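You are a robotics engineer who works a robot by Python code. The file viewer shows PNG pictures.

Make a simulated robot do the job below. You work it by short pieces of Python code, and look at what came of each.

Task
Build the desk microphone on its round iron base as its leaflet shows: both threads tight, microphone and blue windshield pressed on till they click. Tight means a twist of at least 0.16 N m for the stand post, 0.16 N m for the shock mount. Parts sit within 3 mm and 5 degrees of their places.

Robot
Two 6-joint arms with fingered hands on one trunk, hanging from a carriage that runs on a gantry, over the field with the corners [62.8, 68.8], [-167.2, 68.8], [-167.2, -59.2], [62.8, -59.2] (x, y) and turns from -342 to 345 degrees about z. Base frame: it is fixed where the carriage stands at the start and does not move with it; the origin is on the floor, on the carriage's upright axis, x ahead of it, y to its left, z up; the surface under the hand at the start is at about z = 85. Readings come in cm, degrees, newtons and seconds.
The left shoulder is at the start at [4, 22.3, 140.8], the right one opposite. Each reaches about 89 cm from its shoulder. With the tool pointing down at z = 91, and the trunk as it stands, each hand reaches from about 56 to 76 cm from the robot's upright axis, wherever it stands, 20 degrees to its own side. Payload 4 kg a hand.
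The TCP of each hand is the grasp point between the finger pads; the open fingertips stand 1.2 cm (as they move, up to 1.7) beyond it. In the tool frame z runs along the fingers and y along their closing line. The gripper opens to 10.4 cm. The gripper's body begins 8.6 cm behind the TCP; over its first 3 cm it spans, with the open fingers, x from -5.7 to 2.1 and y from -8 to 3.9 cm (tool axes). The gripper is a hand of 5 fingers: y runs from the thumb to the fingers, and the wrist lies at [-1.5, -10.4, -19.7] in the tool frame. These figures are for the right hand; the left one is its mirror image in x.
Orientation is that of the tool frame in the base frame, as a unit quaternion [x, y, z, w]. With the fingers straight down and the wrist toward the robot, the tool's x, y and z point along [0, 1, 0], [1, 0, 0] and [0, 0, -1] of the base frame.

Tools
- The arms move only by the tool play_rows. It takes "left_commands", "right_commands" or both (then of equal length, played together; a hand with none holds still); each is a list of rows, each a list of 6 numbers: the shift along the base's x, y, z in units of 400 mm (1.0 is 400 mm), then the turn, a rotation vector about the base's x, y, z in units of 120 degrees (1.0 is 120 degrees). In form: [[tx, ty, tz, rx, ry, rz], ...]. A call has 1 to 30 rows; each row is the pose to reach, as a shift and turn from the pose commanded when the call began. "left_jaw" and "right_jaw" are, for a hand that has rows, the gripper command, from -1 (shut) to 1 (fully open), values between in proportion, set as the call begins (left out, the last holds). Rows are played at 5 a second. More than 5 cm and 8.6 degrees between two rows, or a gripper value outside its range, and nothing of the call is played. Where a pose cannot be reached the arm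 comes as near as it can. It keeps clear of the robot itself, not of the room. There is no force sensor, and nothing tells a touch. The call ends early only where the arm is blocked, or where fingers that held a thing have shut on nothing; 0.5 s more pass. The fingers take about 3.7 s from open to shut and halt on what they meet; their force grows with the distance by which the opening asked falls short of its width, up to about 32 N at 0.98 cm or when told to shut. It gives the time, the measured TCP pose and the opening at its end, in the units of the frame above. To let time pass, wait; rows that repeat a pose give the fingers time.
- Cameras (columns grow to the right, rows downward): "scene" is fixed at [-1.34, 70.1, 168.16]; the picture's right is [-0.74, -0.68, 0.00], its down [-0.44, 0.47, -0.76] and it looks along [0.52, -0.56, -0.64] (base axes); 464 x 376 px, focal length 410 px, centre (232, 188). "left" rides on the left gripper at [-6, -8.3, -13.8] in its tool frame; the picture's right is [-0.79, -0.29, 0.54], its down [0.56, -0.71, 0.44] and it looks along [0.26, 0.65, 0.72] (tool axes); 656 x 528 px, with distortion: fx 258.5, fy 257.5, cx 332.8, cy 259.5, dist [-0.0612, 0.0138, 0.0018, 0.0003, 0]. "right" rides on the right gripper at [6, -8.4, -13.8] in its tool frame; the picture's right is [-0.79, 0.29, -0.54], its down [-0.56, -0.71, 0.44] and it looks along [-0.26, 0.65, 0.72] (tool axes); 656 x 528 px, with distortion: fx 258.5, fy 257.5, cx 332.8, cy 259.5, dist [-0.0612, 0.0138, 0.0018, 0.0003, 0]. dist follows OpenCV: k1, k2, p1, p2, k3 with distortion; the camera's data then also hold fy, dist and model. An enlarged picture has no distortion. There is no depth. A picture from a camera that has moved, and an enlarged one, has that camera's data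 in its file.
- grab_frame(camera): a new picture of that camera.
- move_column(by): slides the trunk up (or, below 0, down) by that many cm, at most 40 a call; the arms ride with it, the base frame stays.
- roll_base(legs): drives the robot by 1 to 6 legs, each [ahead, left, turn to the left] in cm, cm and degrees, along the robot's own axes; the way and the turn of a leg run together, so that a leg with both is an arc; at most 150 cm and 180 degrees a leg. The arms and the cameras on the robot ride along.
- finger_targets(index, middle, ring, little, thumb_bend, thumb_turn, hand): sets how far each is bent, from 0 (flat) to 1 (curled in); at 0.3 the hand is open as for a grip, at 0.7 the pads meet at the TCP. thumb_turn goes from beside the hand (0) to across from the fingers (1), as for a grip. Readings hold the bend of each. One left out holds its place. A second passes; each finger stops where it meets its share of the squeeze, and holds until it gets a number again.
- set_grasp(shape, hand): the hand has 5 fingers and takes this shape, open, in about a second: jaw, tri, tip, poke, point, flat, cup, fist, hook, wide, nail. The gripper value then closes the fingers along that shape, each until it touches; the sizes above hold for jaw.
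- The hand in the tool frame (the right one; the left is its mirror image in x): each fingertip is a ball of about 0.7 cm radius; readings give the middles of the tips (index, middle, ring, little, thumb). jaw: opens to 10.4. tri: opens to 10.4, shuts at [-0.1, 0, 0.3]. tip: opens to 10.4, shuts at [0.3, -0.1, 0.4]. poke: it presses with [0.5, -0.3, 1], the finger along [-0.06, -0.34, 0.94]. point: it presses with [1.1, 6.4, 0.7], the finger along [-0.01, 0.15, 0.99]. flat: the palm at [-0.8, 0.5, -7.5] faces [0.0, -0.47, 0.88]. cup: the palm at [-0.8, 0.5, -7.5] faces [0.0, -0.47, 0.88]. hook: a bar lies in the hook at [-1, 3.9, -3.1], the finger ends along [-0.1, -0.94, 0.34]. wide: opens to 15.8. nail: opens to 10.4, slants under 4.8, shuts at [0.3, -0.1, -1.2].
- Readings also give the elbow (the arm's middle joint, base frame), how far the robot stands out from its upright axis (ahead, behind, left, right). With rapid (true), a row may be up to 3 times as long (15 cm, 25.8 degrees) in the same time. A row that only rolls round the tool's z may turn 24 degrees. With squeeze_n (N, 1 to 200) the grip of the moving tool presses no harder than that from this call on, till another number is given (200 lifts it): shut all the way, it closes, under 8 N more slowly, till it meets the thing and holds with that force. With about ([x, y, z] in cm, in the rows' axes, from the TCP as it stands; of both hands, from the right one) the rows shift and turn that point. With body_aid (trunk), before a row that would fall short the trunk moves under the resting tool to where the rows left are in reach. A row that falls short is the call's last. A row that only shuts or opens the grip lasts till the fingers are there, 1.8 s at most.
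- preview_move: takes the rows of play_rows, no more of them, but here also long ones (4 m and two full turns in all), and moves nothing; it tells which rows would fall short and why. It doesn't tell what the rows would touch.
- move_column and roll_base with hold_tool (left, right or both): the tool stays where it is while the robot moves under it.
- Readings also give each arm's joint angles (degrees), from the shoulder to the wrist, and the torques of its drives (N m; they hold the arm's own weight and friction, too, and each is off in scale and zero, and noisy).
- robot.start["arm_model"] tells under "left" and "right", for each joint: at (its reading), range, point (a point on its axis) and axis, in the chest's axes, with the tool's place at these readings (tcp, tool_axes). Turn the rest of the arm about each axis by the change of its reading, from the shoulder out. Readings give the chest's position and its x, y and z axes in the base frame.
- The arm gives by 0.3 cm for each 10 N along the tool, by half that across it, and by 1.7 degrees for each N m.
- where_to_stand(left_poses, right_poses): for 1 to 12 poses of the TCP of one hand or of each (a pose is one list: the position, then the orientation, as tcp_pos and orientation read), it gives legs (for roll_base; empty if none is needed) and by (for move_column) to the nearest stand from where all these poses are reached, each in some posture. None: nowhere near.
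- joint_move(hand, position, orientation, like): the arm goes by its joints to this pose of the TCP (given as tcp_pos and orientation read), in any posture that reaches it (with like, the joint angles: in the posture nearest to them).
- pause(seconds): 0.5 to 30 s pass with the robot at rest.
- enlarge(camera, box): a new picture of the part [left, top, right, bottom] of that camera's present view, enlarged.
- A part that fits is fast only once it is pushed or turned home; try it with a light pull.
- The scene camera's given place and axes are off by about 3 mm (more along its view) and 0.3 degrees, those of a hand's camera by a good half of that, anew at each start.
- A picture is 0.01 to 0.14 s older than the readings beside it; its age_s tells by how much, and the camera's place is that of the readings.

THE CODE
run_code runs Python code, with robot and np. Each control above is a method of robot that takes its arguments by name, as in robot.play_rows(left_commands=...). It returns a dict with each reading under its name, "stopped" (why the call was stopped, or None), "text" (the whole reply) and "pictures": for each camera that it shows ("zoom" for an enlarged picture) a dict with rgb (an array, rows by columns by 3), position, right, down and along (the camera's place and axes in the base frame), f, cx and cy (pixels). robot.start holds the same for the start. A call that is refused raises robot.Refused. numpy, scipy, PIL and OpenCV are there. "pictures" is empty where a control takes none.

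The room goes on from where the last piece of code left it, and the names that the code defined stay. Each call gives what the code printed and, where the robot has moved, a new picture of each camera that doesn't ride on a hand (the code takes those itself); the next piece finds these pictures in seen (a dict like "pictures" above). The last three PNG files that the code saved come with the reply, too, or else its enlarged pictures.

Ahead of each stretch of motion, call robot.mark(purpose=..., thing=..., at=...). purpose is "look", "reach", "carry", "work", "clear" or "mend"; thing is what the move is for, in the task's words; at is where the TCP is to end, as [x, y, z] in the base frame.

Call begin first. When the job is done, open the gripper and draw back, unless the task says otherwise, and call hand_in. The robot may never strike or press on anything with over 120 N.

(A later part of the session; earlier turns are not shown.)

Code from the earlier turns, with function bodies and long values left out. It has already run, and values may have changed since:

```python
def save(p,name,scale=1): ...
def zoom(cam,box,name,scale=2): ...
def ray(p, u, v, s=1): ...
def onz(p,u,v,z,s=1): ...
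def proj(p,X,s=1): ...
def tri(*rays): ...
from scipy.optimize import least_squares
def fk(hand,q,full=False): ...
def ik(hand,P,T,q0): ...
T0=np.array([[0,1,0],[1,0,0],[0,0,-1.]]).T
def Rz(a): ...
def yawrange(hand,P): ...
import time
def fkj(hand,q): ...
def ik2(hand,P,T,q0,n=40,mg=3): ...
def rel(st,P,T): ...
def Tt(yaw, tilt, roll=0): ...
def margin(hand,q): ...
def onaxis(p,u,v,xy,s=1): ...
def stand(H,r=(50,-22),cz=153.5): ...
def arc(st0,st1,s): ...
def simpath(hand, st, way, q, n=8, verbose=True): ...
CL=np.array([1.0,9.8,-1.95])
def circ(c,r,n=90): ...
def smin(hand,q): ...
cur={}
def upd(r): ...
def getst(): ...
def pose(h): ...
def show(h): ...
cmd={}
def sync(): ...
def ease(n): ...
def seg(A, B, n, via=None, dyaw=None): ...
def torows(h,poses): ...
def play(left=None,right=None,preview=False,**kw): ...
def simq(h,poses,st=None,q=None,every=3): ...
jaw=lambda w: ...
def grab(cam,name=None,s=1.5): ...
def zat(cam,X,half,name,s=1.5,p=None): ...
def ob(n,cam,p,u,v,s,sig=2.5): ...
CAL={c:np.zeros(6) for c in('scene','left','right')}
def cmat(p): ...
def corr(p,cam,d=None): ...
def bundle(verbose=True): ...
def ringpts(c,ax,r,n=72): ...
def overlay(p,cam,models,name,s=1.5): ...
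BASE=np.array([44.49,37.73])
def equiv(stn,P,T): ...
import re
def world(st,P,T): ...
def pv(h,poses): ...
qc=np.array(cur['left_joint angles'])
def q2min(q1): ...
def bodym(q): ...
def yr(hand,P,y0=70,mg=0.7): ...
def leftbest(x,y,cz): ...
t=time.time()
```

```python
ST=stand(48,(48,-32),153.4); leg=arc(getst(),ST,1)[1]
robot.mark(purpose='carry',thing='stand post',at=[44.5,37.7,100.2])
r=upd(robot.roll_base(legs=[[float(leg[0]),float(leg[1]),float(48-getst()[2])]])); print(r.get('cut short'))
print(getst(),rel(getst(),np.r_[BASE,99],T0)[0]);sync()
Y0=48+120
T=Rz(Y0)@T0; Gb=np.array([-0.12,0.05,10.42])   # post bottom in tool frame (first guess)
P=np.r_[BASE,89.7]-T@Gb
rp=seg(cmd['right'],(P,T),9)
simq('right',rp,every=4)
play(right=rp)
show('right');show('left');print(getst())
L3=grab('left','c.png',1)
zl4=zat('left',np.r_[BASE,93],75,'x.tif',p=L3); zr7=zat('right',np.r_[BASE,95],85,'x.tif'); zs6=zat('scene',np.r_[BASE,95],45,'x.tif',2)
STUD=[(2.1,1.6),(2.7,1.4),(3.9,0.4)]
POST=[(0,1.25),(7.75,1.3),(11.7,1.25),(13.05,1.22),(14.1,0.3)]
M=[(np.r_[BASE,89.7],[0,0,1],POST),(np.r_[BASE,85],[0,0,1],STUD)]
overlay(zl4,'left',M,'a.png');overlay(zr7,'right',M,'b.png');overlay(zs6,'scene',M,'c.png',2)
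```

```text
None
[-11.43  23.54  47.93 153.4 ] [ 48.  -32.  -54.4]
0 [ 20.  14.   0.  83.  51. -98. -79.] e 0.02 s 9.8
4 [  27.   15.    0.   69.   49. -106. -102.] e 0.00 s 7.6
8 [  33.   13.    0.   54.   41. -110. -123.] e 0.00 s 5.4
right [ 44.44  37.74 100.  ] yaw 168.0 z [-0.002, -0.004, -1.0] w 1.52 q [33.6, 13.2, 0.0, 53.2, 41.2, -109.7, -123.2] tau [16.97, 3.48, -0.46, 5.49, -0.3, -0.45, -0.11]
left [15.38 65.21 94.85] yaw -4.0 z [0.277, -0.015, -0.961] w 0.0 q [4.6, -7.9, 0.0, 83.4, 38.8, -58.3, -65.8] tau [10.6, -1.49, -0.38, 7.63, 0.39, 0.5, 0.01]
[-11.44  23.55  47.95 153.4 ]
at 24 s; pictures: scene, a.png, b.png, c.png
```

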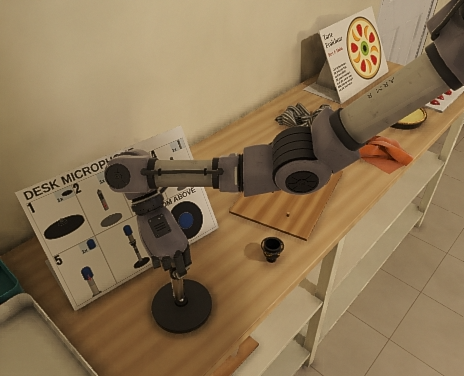

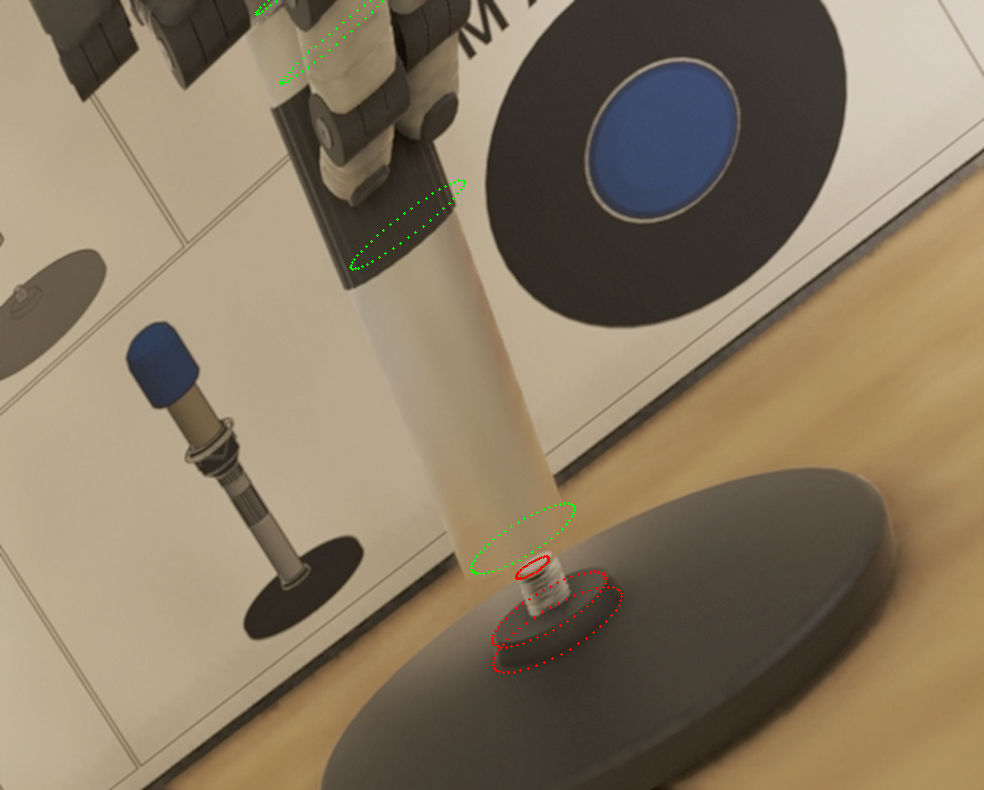

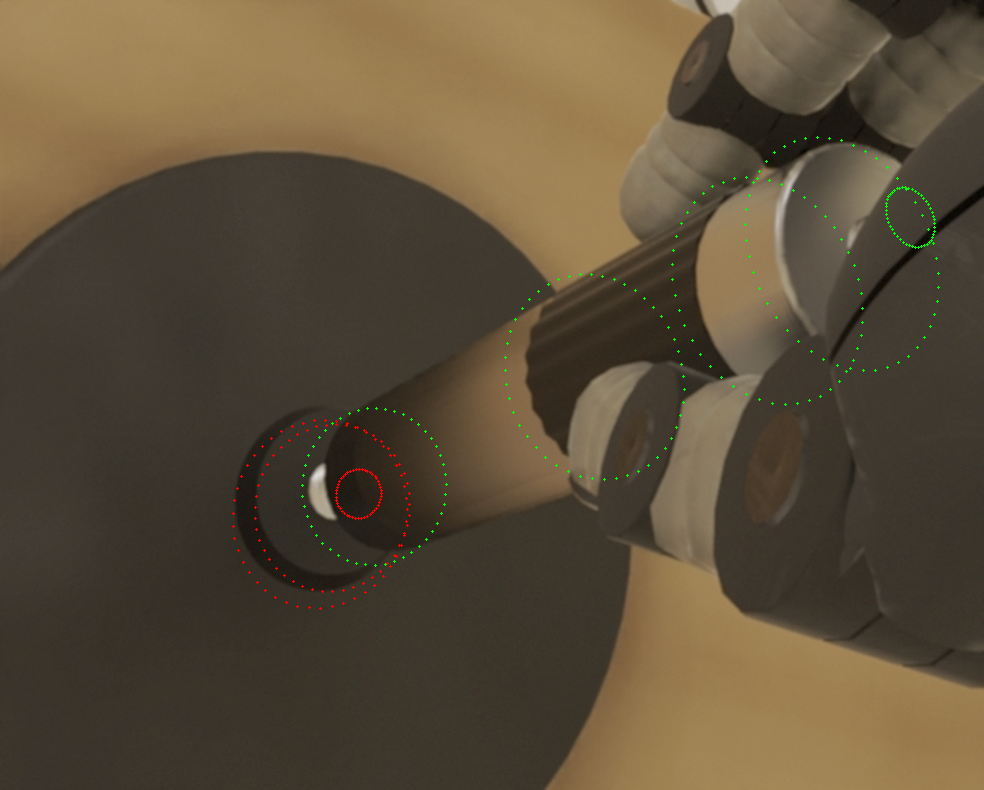

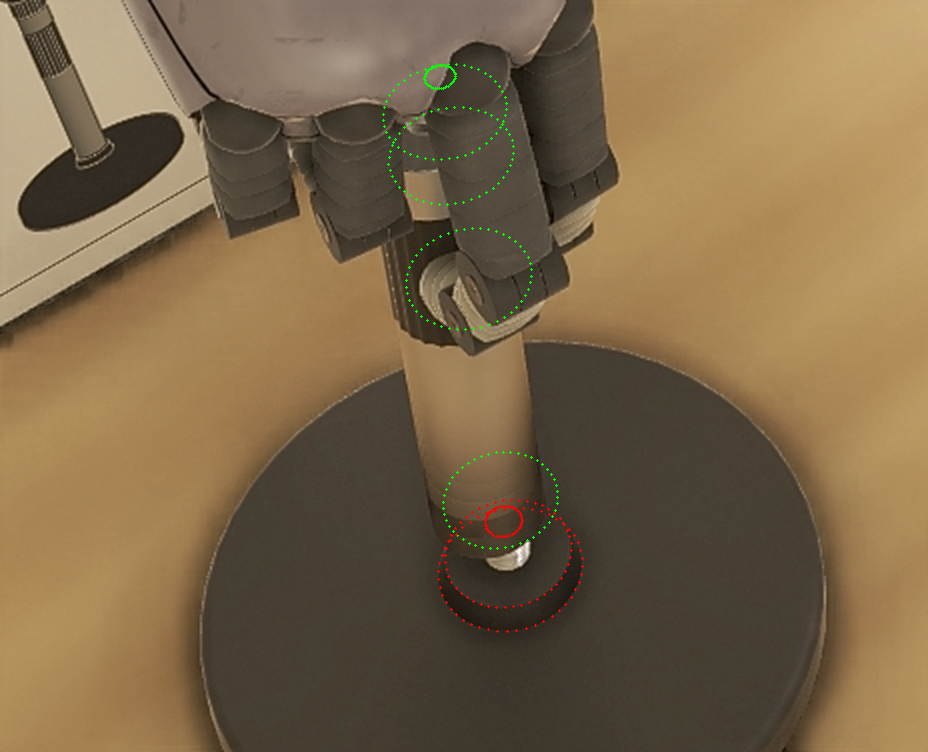

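```python
def cdist(pc,c,ax,r,pts,s):
    uv=proj(pc,ringpts(c,ax,r,120),s); a=uv; b=np.roll(uv,-1,0); out=[]
    for p in np.array(pts,float):
        d=b-a; t=np.clip(((p-a)*d).sum(1)/(d*d).sum(1),0,1); q=a+t[:,None]*d; k=np.argmin(((q-p)**2).sum(1))
        out.append(np.sign(d[k,0]*(p-a[k])[1]-d[k,1]*(p-a[k])[0])*np.linalg.norm(q[k]-p))
    return np.array(out)
def resid(b,ax,feats):
    r=[]
    for pc,s,kind,h,rad,pts in feats:
        if kind=='c': r.append(cdist(pc,b+ax*h,ax,rad,pts,s))
        else:
            k=pc['f']*s/((b+ax*h-pc['position'])@pc['along'])
            for u,v in pts:
                o,d=ray(pc,u,v,s); n=np.cross(d,ax); r.append([k*(abs((o-b)@n)/np.linalg.norm(n)-rad)])
    return np.concatenate(r)
def fitcyl(b0,feats,tiltsd=5):
    axf=lambda x: np.array([np.radians(x[3]),np.radians(x[4]),1])/np.linalg.norm([np.radians(x[3]),np.radians(x[4]),1])
    r=least_squares(lambda x: np.r_[resid(x[:3],axf(x),feats)/2,x[3:]/tiltsd],np.r_[b0,0,0],loss='soft_l1')
    sd=np.sqrt(np.diag(np.linalg.pinv(r.jac.T@r.jac)))
    print('fit',r.x,'sd',sd,'rms px %.1f'%(2*np.sqrt(np.mean(r.fun**2)))); return r.x[:3],axf(r.x)
def relock(pc,s,b,fl):
    # shift the camera sideways so that a known thing fits
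    def mk(x): q=dict(pc); q['position']=pc['position']+pc['right']*x[0]+pc['down']*x[1]; return q
    r=least_squares(lambda x: np.r_[resid(np.array(b),np.array([0,0,1.]),[(mk(x),s)+f for f in fl]),x*2],[0,0]); print('relock',r.x,np.abs(r.fun).max().round(1)); return mk(r.x)
cl=corr(zl4,'left');cs=corr(zs6,'scene');B0=np.r_[BASE,85]
cr=relock(corr(zr7,'right'),1.5,B0,[('c',2.1,1.6,[(234,505),(260,570),(315,591),(260,440),(310,407)]),('c',2.7,1.4,[(257,490),(280,555),(330,575)])])
FL=[(cl,1.5,'s',4,1.25,[(351,292),(400,410),(465,577),(456,212),(500,335),(560,497)]),(cl,1.5,'c',7.75,1.3,[(350,288),(400,258),(440,226)])]
FS=[(cs,2,'s',4,1.25,[(404,345),(420,450),(436,525),(527,350),(543,480)]),(cs,2,'c',0,1.25,[(450,547),(480,558),(530,541)]),(cs,2,'c',7.75,1.3,[(420,341),(450,346)])]
FR=[(cr,1.5,'c',0,1.25,[(326,470),(332,510),(360,543),(395,550),(335,435)]),(cr,1.5,'s',4,1.25,[(400,383),(500,324),(450,535),(550,503)]),(cr,1.5,'c',13.0,1.25,[(776,235),(788,290),(793,172),(840,143)])]
fitcyl(np.r_[BASE,89.6],FL+FS); b,ax=fitcyl(np.r_[BASE,89.6],FL+FS+FR)
P,T=pose('right'); print('in tool',T.T@(b-P),T.T@(b+ax*10.1-P))
```

```text
relock [-0.04  0.26] 2.6
fit [44.59 37.93 89.49 -0.91  0.88] sd [0.04 0.03 0.04 0.46 0.3 ] rms px 1.4
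fit [44.42 38.04 89.54  0.81  0.83] sd [0.02 0.03 0.02 0.14 0.15] rms px 3.2
in tool [-0.33  0.07 10.45] [-0.46 -0.02  0.36]
at 24 s; pictures: none, as the robot has not moved
```

```python
zl5=zat('left',np.r_[BASE,89],40,'x.tif',p=L3); zr8=zat('right',np.r_[BASE,88.5],35,'x.tif'); zs7=zat('scene',np.r_[BASE,89],18,'x.tif',2)
M=[(np.array([44.52,37.98,89.52]),[0.005,0.008,1],POST[:1]),(B0,[0,0,1],STUD)]
overlay(zl5,'left',M,'a.png');overlay(zr8,'right',M,'b.png');overlay(zs7,'scene',M,'c.png',2)
```

```text
at 24 s; pictures: a.png, b.png, c.png
```

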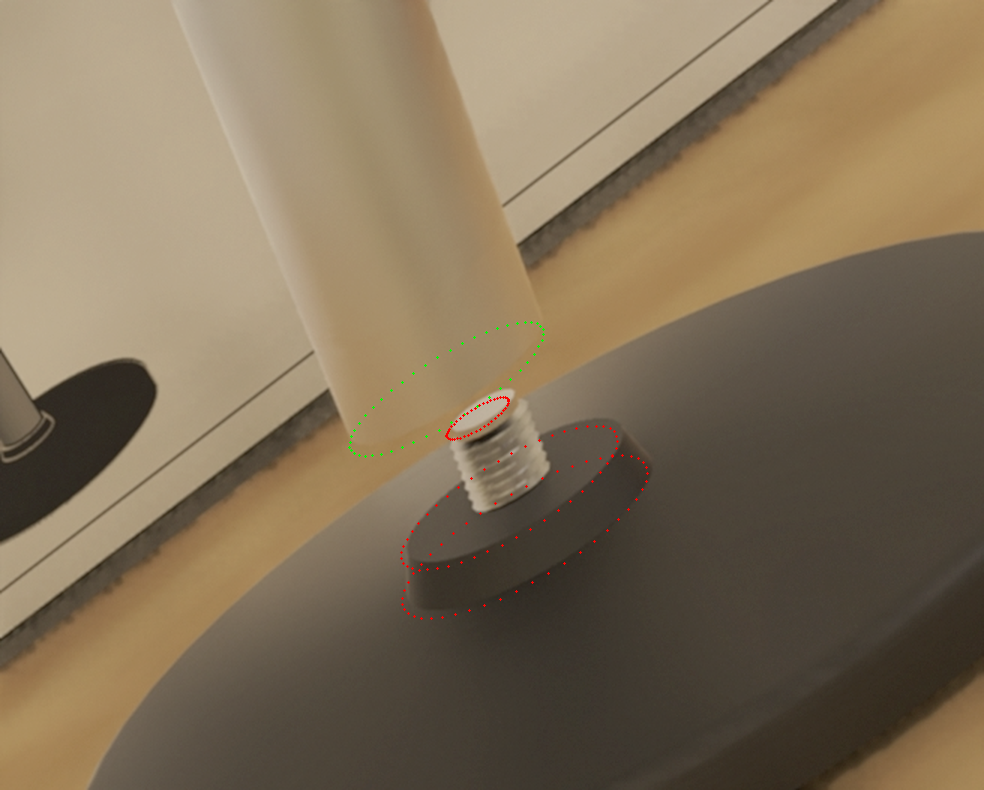

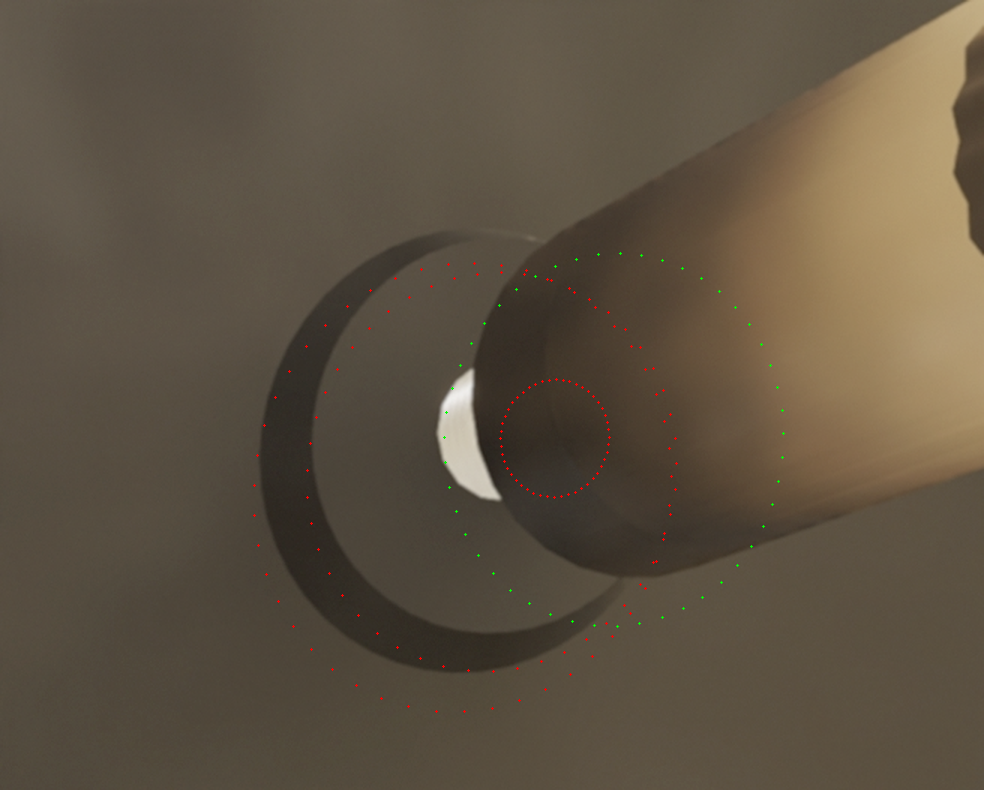

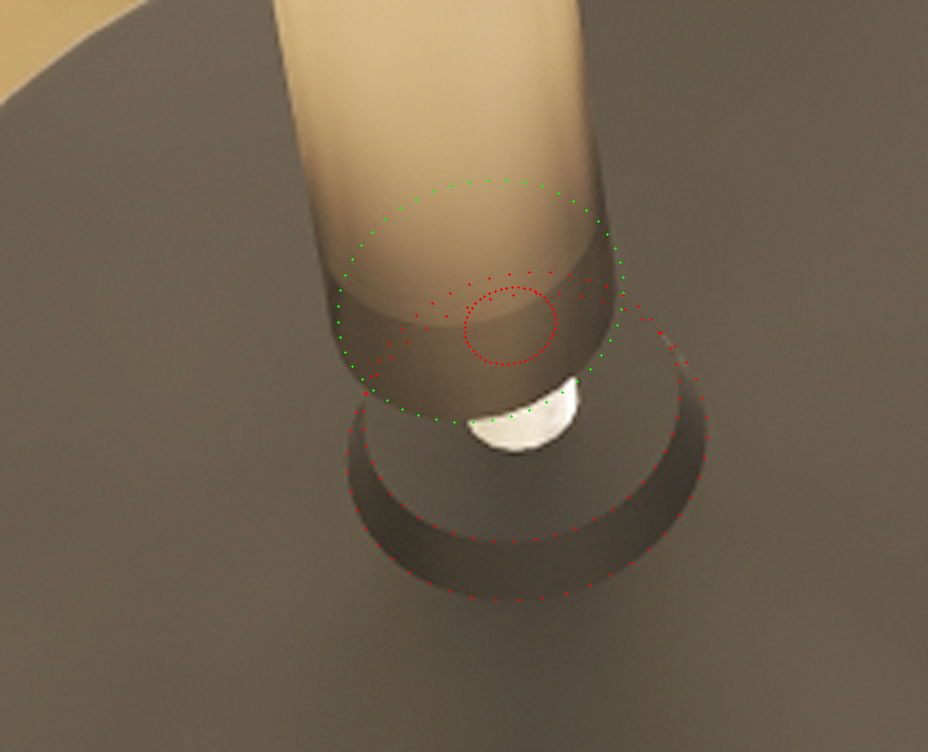

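```python
cr=relock(corr(zr8,'right'),1.5,B0,[('c',2.1,1.6,[(260,455),(300,590),(460,672),(560,643),(330,290),(440,231)]),('c',2.7,1.4,[(313,445),(370,585),(485,633),(380,280)])])
cl=relock(corr(zl5,'left'),1.5,B0,[('c',2.7,1.4,[(406,548),(622,425),(595,419),(425,562)]),('c',2.1,1.6,[(654,462),(430,611)])])
cs=corr(zs7,'scene')
FL=[(cl,1.5,'s',2,1.25,[(173,0),(329,388),(347,430),(430,0),(503,205),(530,280)]),(cl,1.5,'c',0,1.25,[(380,448),(450,425),(480,403),(505,387)])]
FS=[(cs,2,'s',2,1.25,[(274,2),(305,170),(578,2),(597,160)]),(cs,2,'c',0,1.25,[(333,330),(365,392),(468,421),(520,413),(575,378),(614,290)])]
FR=[(cr,1.5,'c',0,1.25,[(472,380),(480,450),(502,498),(560,556),(640,577),(500,295)]),(cr,1.5,'s',4,1.25,[(560,232),(800,98),(960,5),(750,548),(980,468)])]
fitcyl(np.r_[BASE,89.6],FL+FS,0.7);fitcyl(np.r_[BASE,89.6],FL+FR,0.7); b,ax=fitcyl(np.r_[BASE,89.6],FL+FS+FR,0.7)
print('in tool',T.T@(b-P),T.T@(b+ax*10.1-P))
ob('boss','right',zr8,495,435,1.5,4);ob('boss','left',zl5,514,490,1.5,3);ob('stud','left',zl5,483,411,1.5,3)
CAL_old={k:v.copy() for k,v in CAL.items()}
PTS=bundle()
```

```text
relock [-0.04  0.28] 3.0
relock [-0.09  0.1 ] 1.4
fit [44.6  38.   89.45  0.07  0.27] sd [0.02 0.02 0.03 0.59 0.39] rms px 1.5
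fit [44.43 38.13 89.51  1.35 -0.17] sd [0.01 0.01 0.02 0.43 0.5 ] rms px 2.4
fit [44.46 38.09 89.62  1.11 -0.08] sd [0.01 0.01 0.02 0.35 0.36] rms px 3.8
in tool [-0.39  0.05 10.38] [-0.38 -0.14  0.28]
scene [ 0.01  0.18  0.18 -0.29 -0.05  0.17] [0.21 0.22 0.22 0.11 0.11 0.11]
left [ 0.12  0.05 -0.36 -0.14  0.04 -0.09] [0.11 0.11 0.13 0.1  0.13 0.08]
right [-0.21 -0.23  0.02  0.09 -0.09  0.09] [0.1  0.11 0.12 0.12 0.12 0.1 ]
cost 22.037468038445596 []
boss [44.37 37.63 87.74] [0.06 0.07 0.14]
c1 [ 66.13 -25.52  85.79] [0.11 0.1  0.2 ]
c3 [34.62  1.19 85.8 ] [0.07 0.07 0.17]
c4 [57.73  7.08 85.76] [0.12 0.15 0.21]
c4b [57.67  7.11 84.99] [0.18 0.2  0.23]
lf [56.08 14.52 85.99] [0.08 0.1  0.18]
mic [ 53.61 -15.24 100.87] [0.09 0.06 0.18]
mount [37.9  12.42 90.72] [0.06 0.07 0.15]
peg [53.36 -7.78 86.93] [0.08 0.06 0.17]
pst [43.76 -2.56 99.9 ] [0.07 0.07 0.16]
ptop [43.76 -2.58 98.83] [0.07 0.07 0.16]
ring [ 47.48 -17.04  87.26] [0.08 0.08 0.19]
stud [44.43 37.61 88.9 ] [0.07 0.07 0.14]
at 24 s; pictures: none, as the robot has not moved
```

```python
Pc,Tc=cmd['right']; Pm0=pose('right')[0]
robot.mark(purpose='carry',thing='stand post',at=(Pm0+[0.02,-0.35,-1.05]).tolist())
d=np.array([0.02,-0.35,0])
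play(right=[(Pc+d*a+[0,0,z],Tc) for a,z in((0.6,-0.1),(1,-0.3),(1,-0.55),(1,-0.8),(1,-1.05))])
show('right');print(pose('right')[0]-Pm0,cur['right_fingertips'])
def look3(z,M,hl=40,hr=35,hs=18):
    global ZL,ZR,ZS
    ZL=zat('left',np.r_[BASE,z],hl,'x.tif'); ZR=zat('right',np.r_[BASE,z],hr,'x.tif'); ZS=zat('scene',np.r_[BASE,z],hs,'x.tif',2)
    overlay(ZL,'left',M,'a.png');overlay(ZR,'right',M,'b.png');overlay(ZS,'scene',M,'c.png',2)
BASE=np.array([44.41,37.62]);B0=np.r_[BASE,85.02]
look3(89,[(np.r_[BASE,88.55],[0,0,1],POST[:1]),(B0,[0,0,1],STUD[:2])])
```

```text
right [44.64 37.42 98.99] yaw 168.0 z [-0.002, -0.004, -1.0] w 1.52 q [34.3, 13.3, 0.0, 50.1, 40.5, -107.8, -125.1] tau [16.92, 3.71, -0.43, 5.14, -0.33, -0.45, -0.07]
[ 0.2  -0.32 -1.01] [[0.72, 1.18, 0.38], [-0.99, 1.49, 0.34], [-2.7, -0.33, -6.63], [-4.28, -0.74, -7.09], [-0.06, -1.76, 0.3]]
at 26 s; pictures: scene, a.png, b.png, c.png
```

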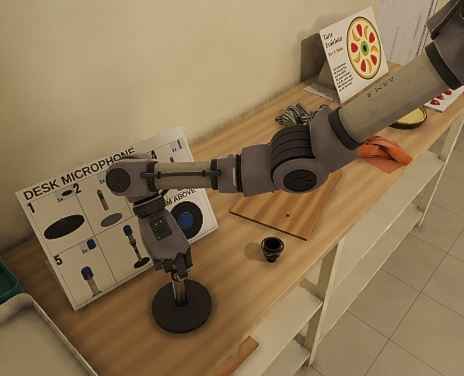

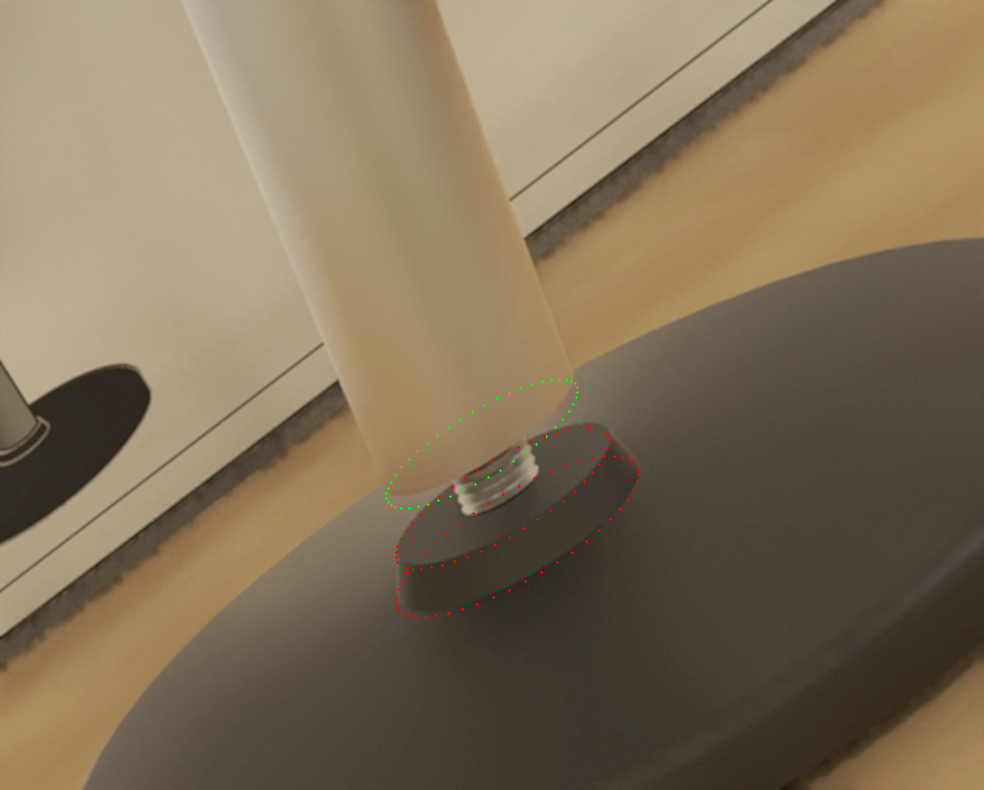

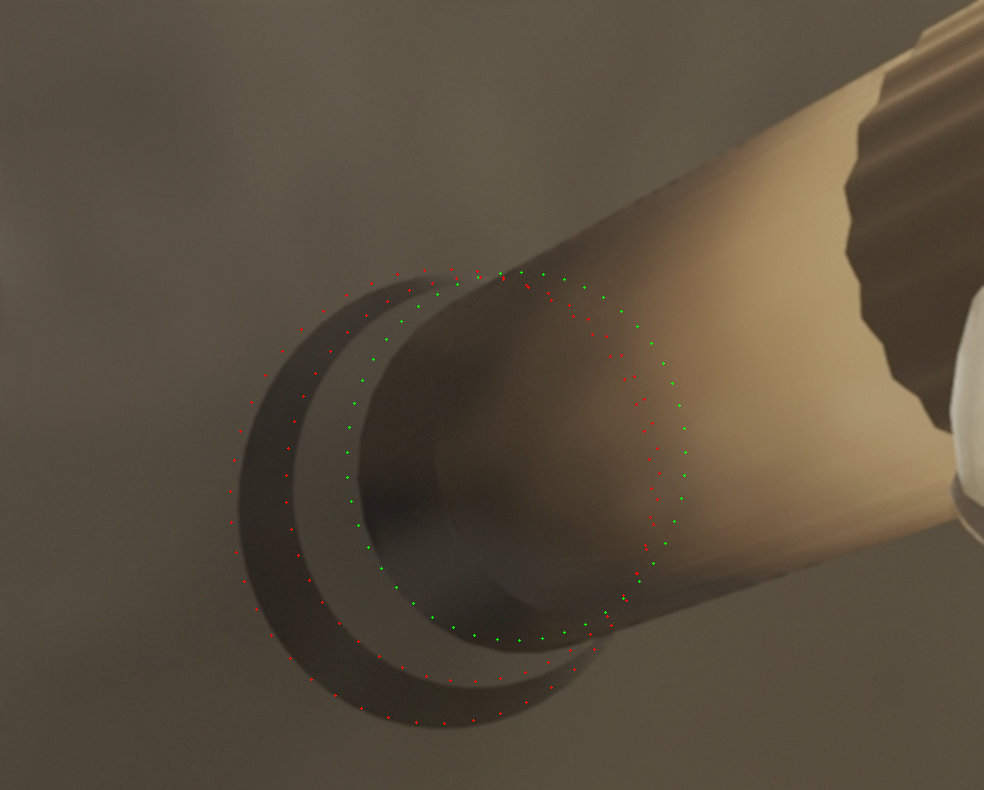

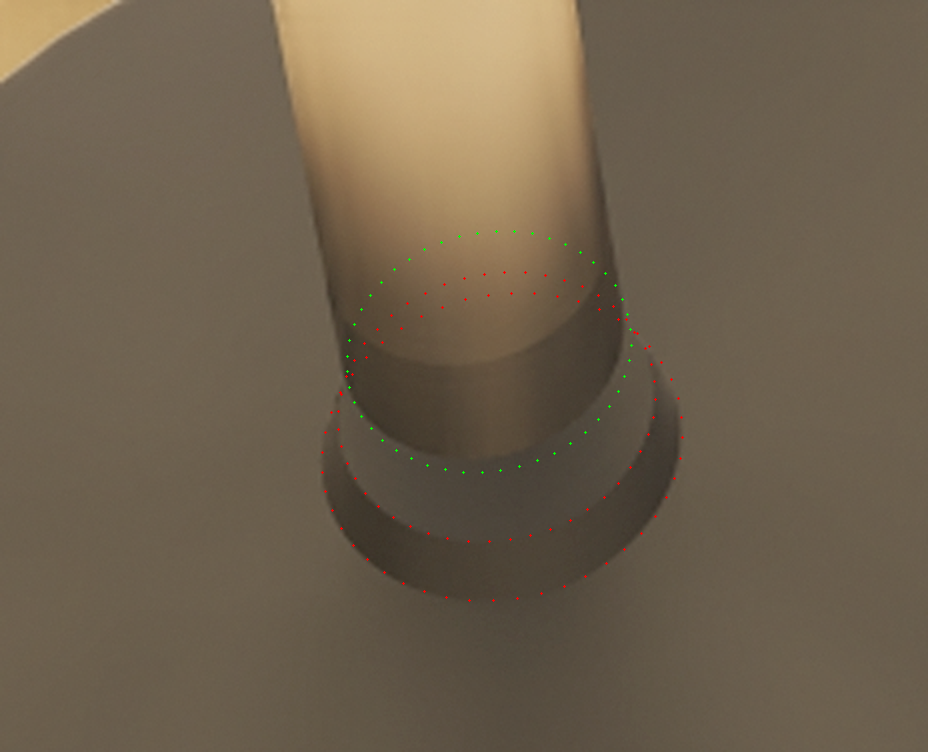

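```python
def tau(h,n=8):
    return np.mean([robot.grab_frame(camera='scene').get(h+'_joint torques',[np.nan]*7) for _ in range(n)],0)
r=robot.grab_frame(camera='scene'); print(r.keys()); print([robot.grab_frame(camera='scene').get('right_joint torques') for _ in range(3)])
Pc,Tc=cmd['right']; Pm0=pose('right')[0]; print(Pc)
play(right=[(Pc+[-0.04,0,z],Tc) for z in(-0.2,-0.4)])
show('right');print(pose('right')[0]-Pm0,cur['right_fingertips'])
ZL=zat('left',np.r_[BASE,89],40,'x.tif');overlay(ZL,'left',[(np.r_[BASE,88.25],[0,0,1],[(0,1.22)]),(B0,[0,0,1],STUD[:2])],'a.png')
```

```text
dict_keys(['stopped', 'text', 'taken', 'pictures'])
[None, None, None]
[44.53 37.25 99.07]
right [44.48 37.26 98.66] yaw 168.0 z [-0.002, -0.004, -1.0] w 1.56 q [34.2, 13.2, 0.0, 49.5, 40.3, -107.4, -125.4] tau [16.26, 3.51, -0.71, 6.07, -0.41, 0.32, -0.17]
[-0.16 -0.16 -0.33] [[0.72, 1.18, 0.38], [-1.11, 1.49, 0.33], [-2.7, -0.33, -6.63], [-4.28, -0.74, -7.09], [-0.06, -1.76, 0.3]]
at 26 s; pictures: scene, a.png
```

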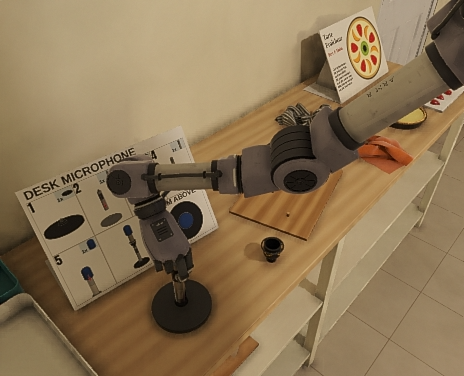

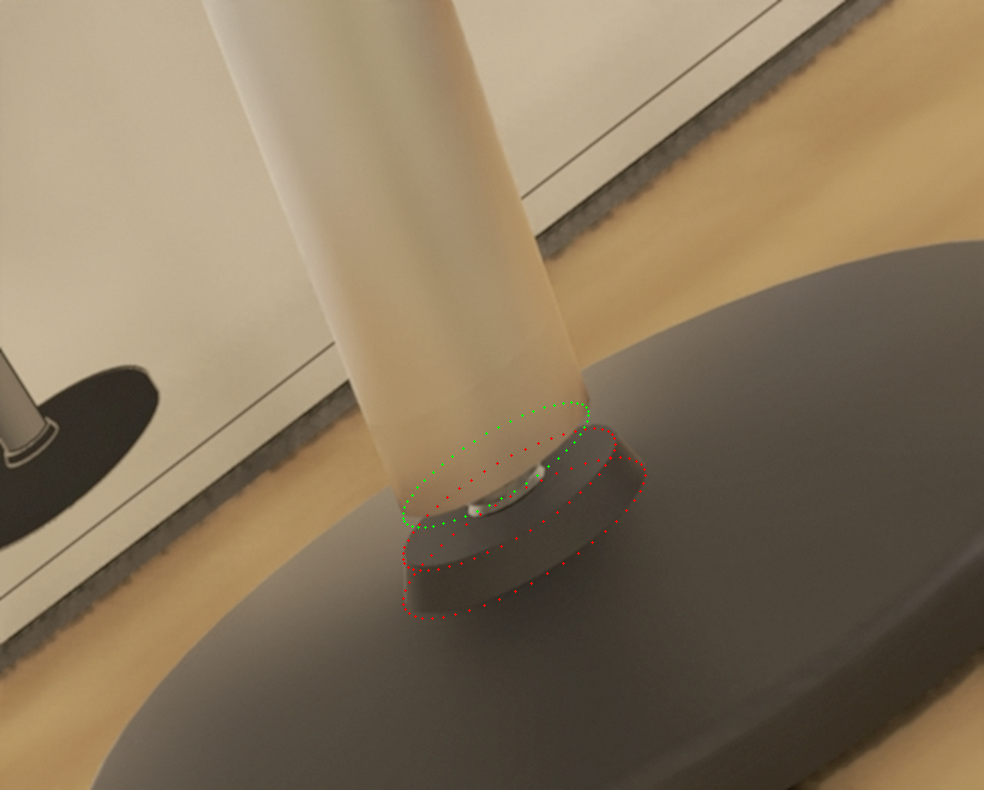

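```python
robot.mark(purpose='work',thing='stand post',at=[44.5,37.3,98.4])
Pc,Tc=cmd['right']; Pm0=pose('right')[0]
ZLprev=ZL
play(right=[(Pc+[0,0.03,-0.22],Tc)])
show('right');print(pose('right')[0]-Pm0,cur['right_fingertips'])
ZL=zat('left',np.r_[BASE,89],40,'x.tif');overlay(ZL,'left',[(np.r_[BASE,88.25],[0,0,1],[(0,1.22)]),(B0,[0,0,1],STUD[:2])],'a.png')
```

```text
right [44.5  37.42 98.55] yaw 168.0 z [-0.002, -0.004, -1.0] w 1.6 q [34.5, 13.1, 0.0, 48.9, 40.2, -107.2, -125.6] tau [15.28, 4.08, -0.53, 5.41, -0.38, 1.1, -0.3]
[ 0.02  0.16 -0.11] [[0.73, 1.25, 0.41], [-1.11, 1.49, 0.33], [-2.7, -0.33, -6.63], [-4.28, -0.74, -7.09], [0.01, -1.67, 0.21]]
at 27 s; pictures: scene, a.png
```

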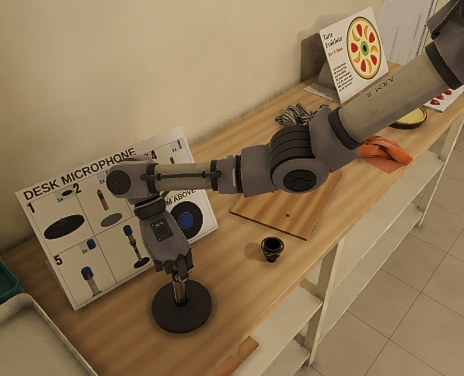

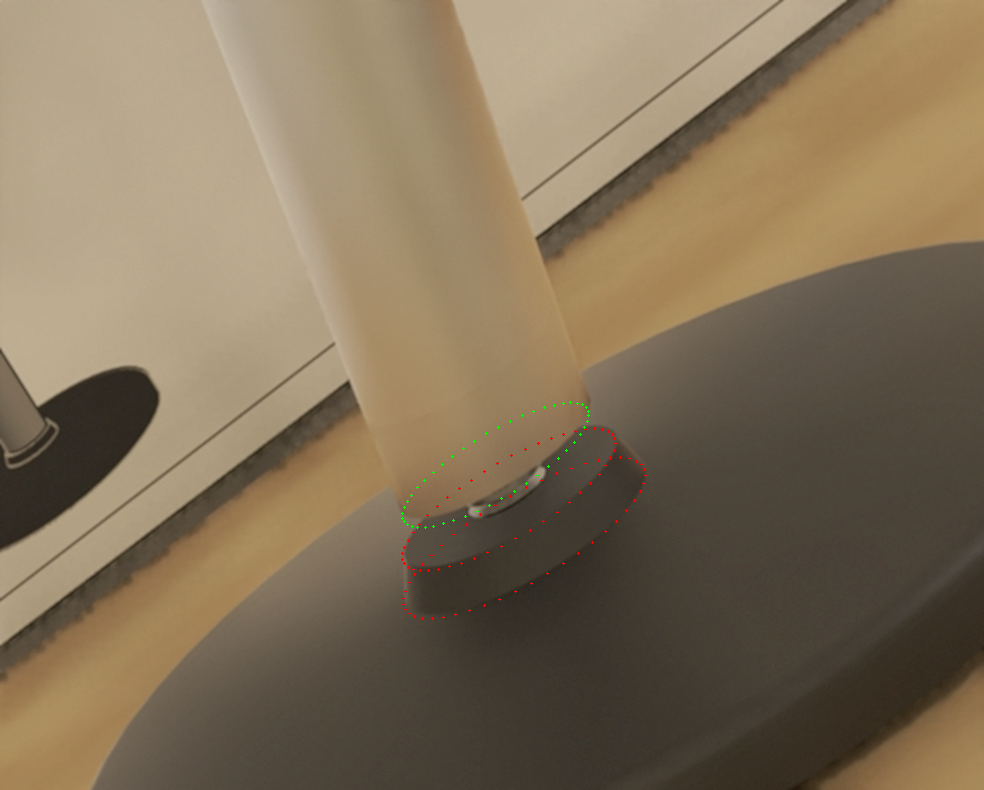

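```python
def stroke(axis_xy,g,z0,z1,y0,y1,n):
    out=[]
    for s in ease(n):
        T=Rz(y0+(y1-y0)*s)@T0
        out.append((np.r_[axis_xy,z0+(z1-z0)*s]-T@np.r_[g,0],T))
    return out
g=np.array([-0.33,0.05]); Pc,Tc=cmd['right']; AXY=(Pc+Tc@np.r_[g,0])[:2]; print(AXY,Pc)
rp=stroke(AXY,g,Pc[2],Pc[2]-0.08,168,168-270,20)
simq('right',rp,every=2); play(right=rp,preview=True);
```

```text
[44.51 37.62] [44.49 37.28 98.45]
0 [  31.   15.    0.   54.   45. -105. -118.] e 0.00 s 5.5
2 [ 23.  18.   0.  67.  53. -96. -97.] e 0.00 s 7.3
4 [ 13.  20.   0.  80.  55. -81. -72.] e 0.01 s 9.3
6 [  3.  18.   0.  92.  40. -65. -40.] e 0.02 s 9.2
8 [ -1.   8.   0.  95.  10. -57.  -2.] e 0.02 s 9.4
10 [  1.  -1.   0.  89. -23. -59.  39.] e 0.01 s 8.9
12 [  8.  -6.   0.  78. -41. -73.  74.] e 0.01 s 9.8
14 [ 17.  -7.   0.  65. -43. -89. 102.] e 0.01 s 9.9
16 [  27.   -5.    0.   52.  -35. -101.  126.] e 0.00 s 7.9
18 [  34.   -3.    0.   42.  -24. -106.  145.] e 0.00 s 5.9
19 [  36.   -2.    0.   38.  -19. -107.  152.] e 0.00 s 5.1
every row is in reach
right fingertips at the last pose, as now bent (base frame): [[45.3, 36.3, 97.9], [43.6, 36.4, 98.0], [42.3, 38.7, 104.9], [40.8, 39.3, 105.4], [45.2, 39.4, 98.1]]
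at 27 s; pictures: scene
```

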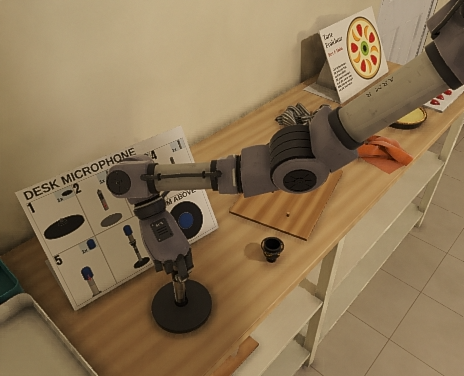

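```python
AXY=np.array([44.47,37.61])
rp=stroke(AXY,g,Pc[2]+0.03,Pc[2]-0.06,168,168-270,24)
robot.mark(purpose='work',thing='stand post',at=rp[-1][0].tolist())
r=play(right=rp); print(r.get('cut short'),cur['time'],getst())
show('right');print(cmd['right'][0],cur['right_fingertips'])
look3(89,[(np.r_[BASE,88.25],[0,0,1],[(0,1.22)]),(B0,[0,0,1],STUD[:2])],hr=100,hs=45)
```

```text
None 32.3 [-11.41  23.53  47.95 153.4 ]
right [45.05 37.56 98.43] yaw -102.1 z [0.008, -0.005, -1.0] w 1.58 q [36.5, -2.3, 0.0, 38.0, -19.6, -107.4, 151.8] tau [15.64, -3.15, -0.97, 5.34, -0.33, -0.06, -0.25]
[44.8  37.59 98.39] [[0.71, 1.23, 0.45], [-1.11, 1.49, 0.33], [-2.7, -0.33, -6.63], [-4.28, -0.74, -7.09], [0.01, -1.67, 0.21]]
at 32 s; pictures: scene, a.png, b.png, c.png
```

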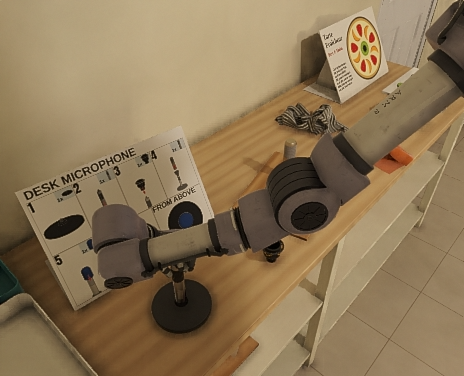

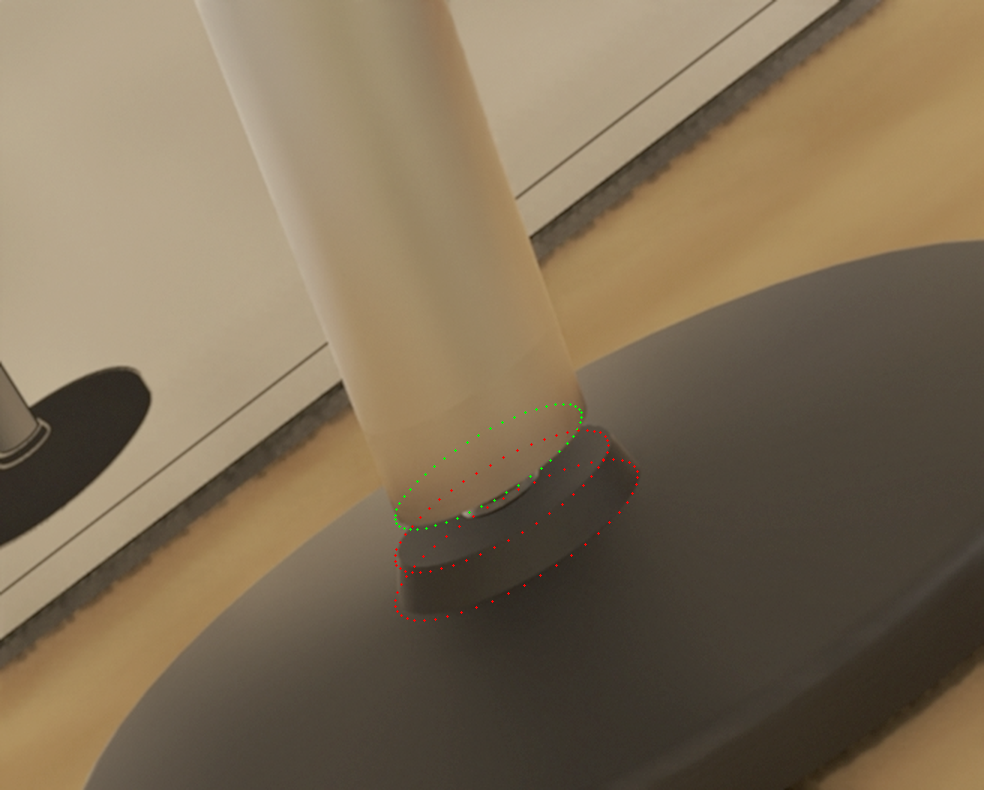

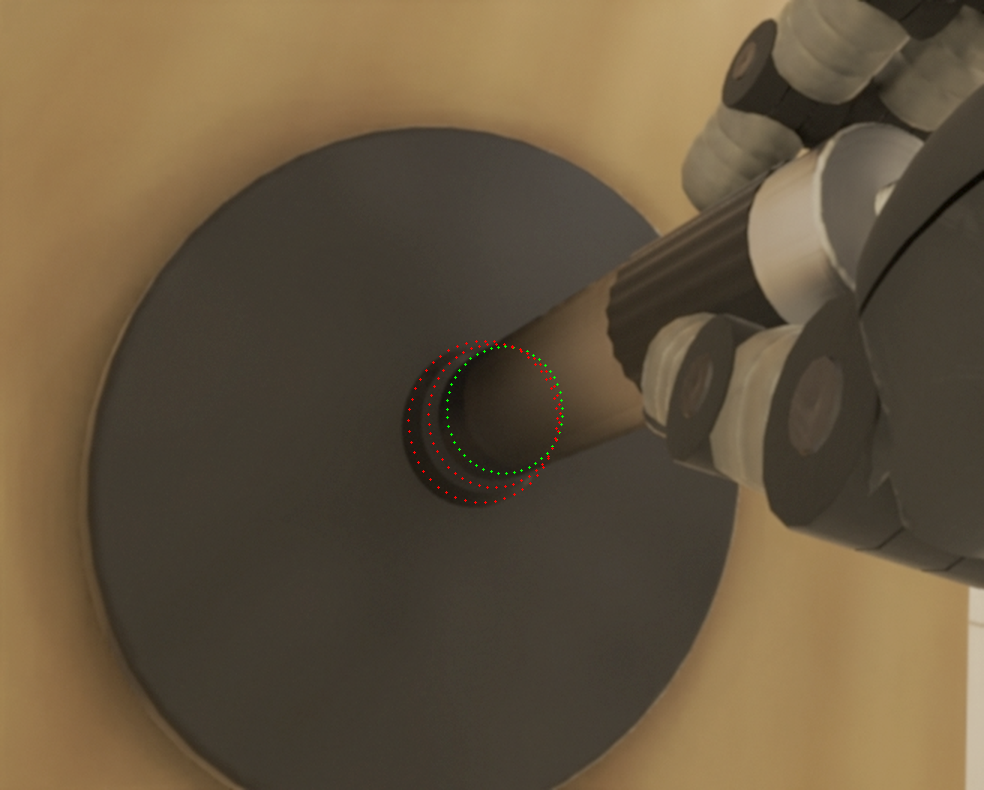

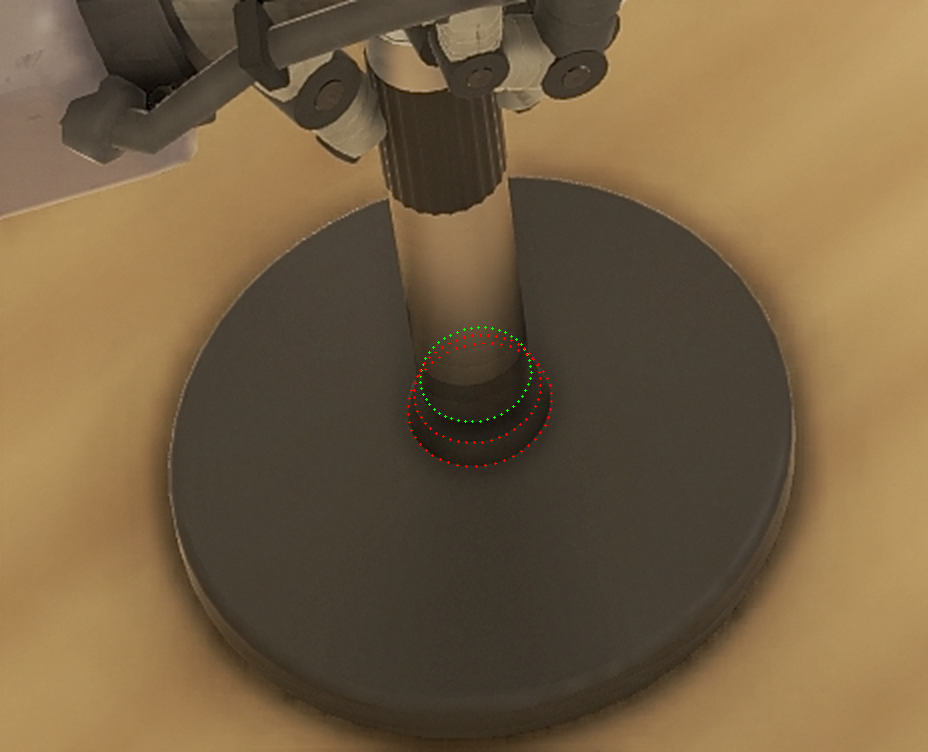

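```python
from scipy.ndimage import map_coordinates,gaussian_filter1d
def edgez(cam,z0,z1,r=1.28,half=40,sign=-1,xy=None,p=None):
    xy=BASE if xy is None else xy
    p=p or zat(cam,np.r_[xy,(z0+z1)/2],half,'x.tif'); pc=corr(p,cam)
    a0=np.arctan2(*(pc['position'][:2]-xy)[::-1]); zz=np.arange(z0,z1,0.005); gr=p['rgb'].mean(2); prof=0
    for a in a0+np.linspace(-0.7,0.7,41):
        uv=proj(pc,np.c_[np.tile(xy+r*np.array([np.cos(a),np.sin(a)]),(len(zz),1)),zz]); prof=prof+map_coordinates(gr,[uv[:,1],uv[:,0]],order=1)
    d=gaussian_filter1d(prof,6,order=1)*sign; return round(float(zz[np.argmax(d)]),3)
print('grip edge',edgez('left',95,96.8),'earlier (foot 89.55):',edgez('left',96.5,98,p=zl4))
GB=[290,265,370,355]
ribs=[zoom('right',GB,'x.tif')]
def regrip(z,g,y0,y1,wopen,sq,n=16):
    Pc,Tc=cmd['right']
    play(right=[(Pc,Tc)]+stroke(AXY,g,Pc[2],z,y0,y1,n),right_jaw=jaw(wopen))
    play(right=[cmd['right']],right_jaw=-1,squeeze_n=sq)
AXY=np.array([44.41,37.62]); g=np.array([-0.3,0.0])
robot.mark(purpose='work',thing='stand post',at=[44.4,37.6,98.2])
regrip(98.42,g,-102,168,4.2,20)
show('right');print(cur['right_fingertips']); ribs.append(zoom('right',GB,'a.png'))
print('grip edge',edgez('left',95,96.8))
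play(right=stroke(AXY,g,98.38,98.22,168,-102,22))
show('right');print(cur['right_fingertips']); ribs.append(zoom('right',GB,'b.png'))
print('grip edge',edgez('left',95,96.8))
ZL=zat('left',np.r_[BASE,89],40,'x.tif');overlay(ZL,'left',[(B0,[0,0,1],STUD[:1])],'c.png')
```

```text
grip edge 95.76 earlier (foot 89.55): 97.17
right [44.49 37.46 98.35] yaw 168.1 z [0.0, 0.0, -1.0] w 1.86 q [34.5, 13.0, 0.0, 48.4, 40.1, -106.6, -126.0] tau [15.74, 3.3, -0.71, 5.23, 0.03, -0.75, -0.01]
[[0.72, 1.33, 0.27], [-0.96, 1.42, 0.36], [-2.69, -0.52, -6.57], [-4.18, -0.86, -6.86], [0.03, -1.7, 0.3]]
grip edge 95.76
right [44.69 37.55 98.09] yaw -101.9 z [0.01, -0.001, -1.0] w 1.82 q [36.1, -2.5, 0.0, 38.0, -19.6, -106.9, 152.0] tau [16.29, -2.09, -0.47, 4.97, -0.39, -1.0, -0.28]
[[0.71, 1.45, 0.36], [-1.02, 1.51, 0.34], [-2.76, -0.36, -6.56], [-4.33, -0.73, -7.02], [0.11, -1.68, 0.15]]
grip edge 95.605
at 45 s; pictures: scene, a.png, b.png, c.png
```

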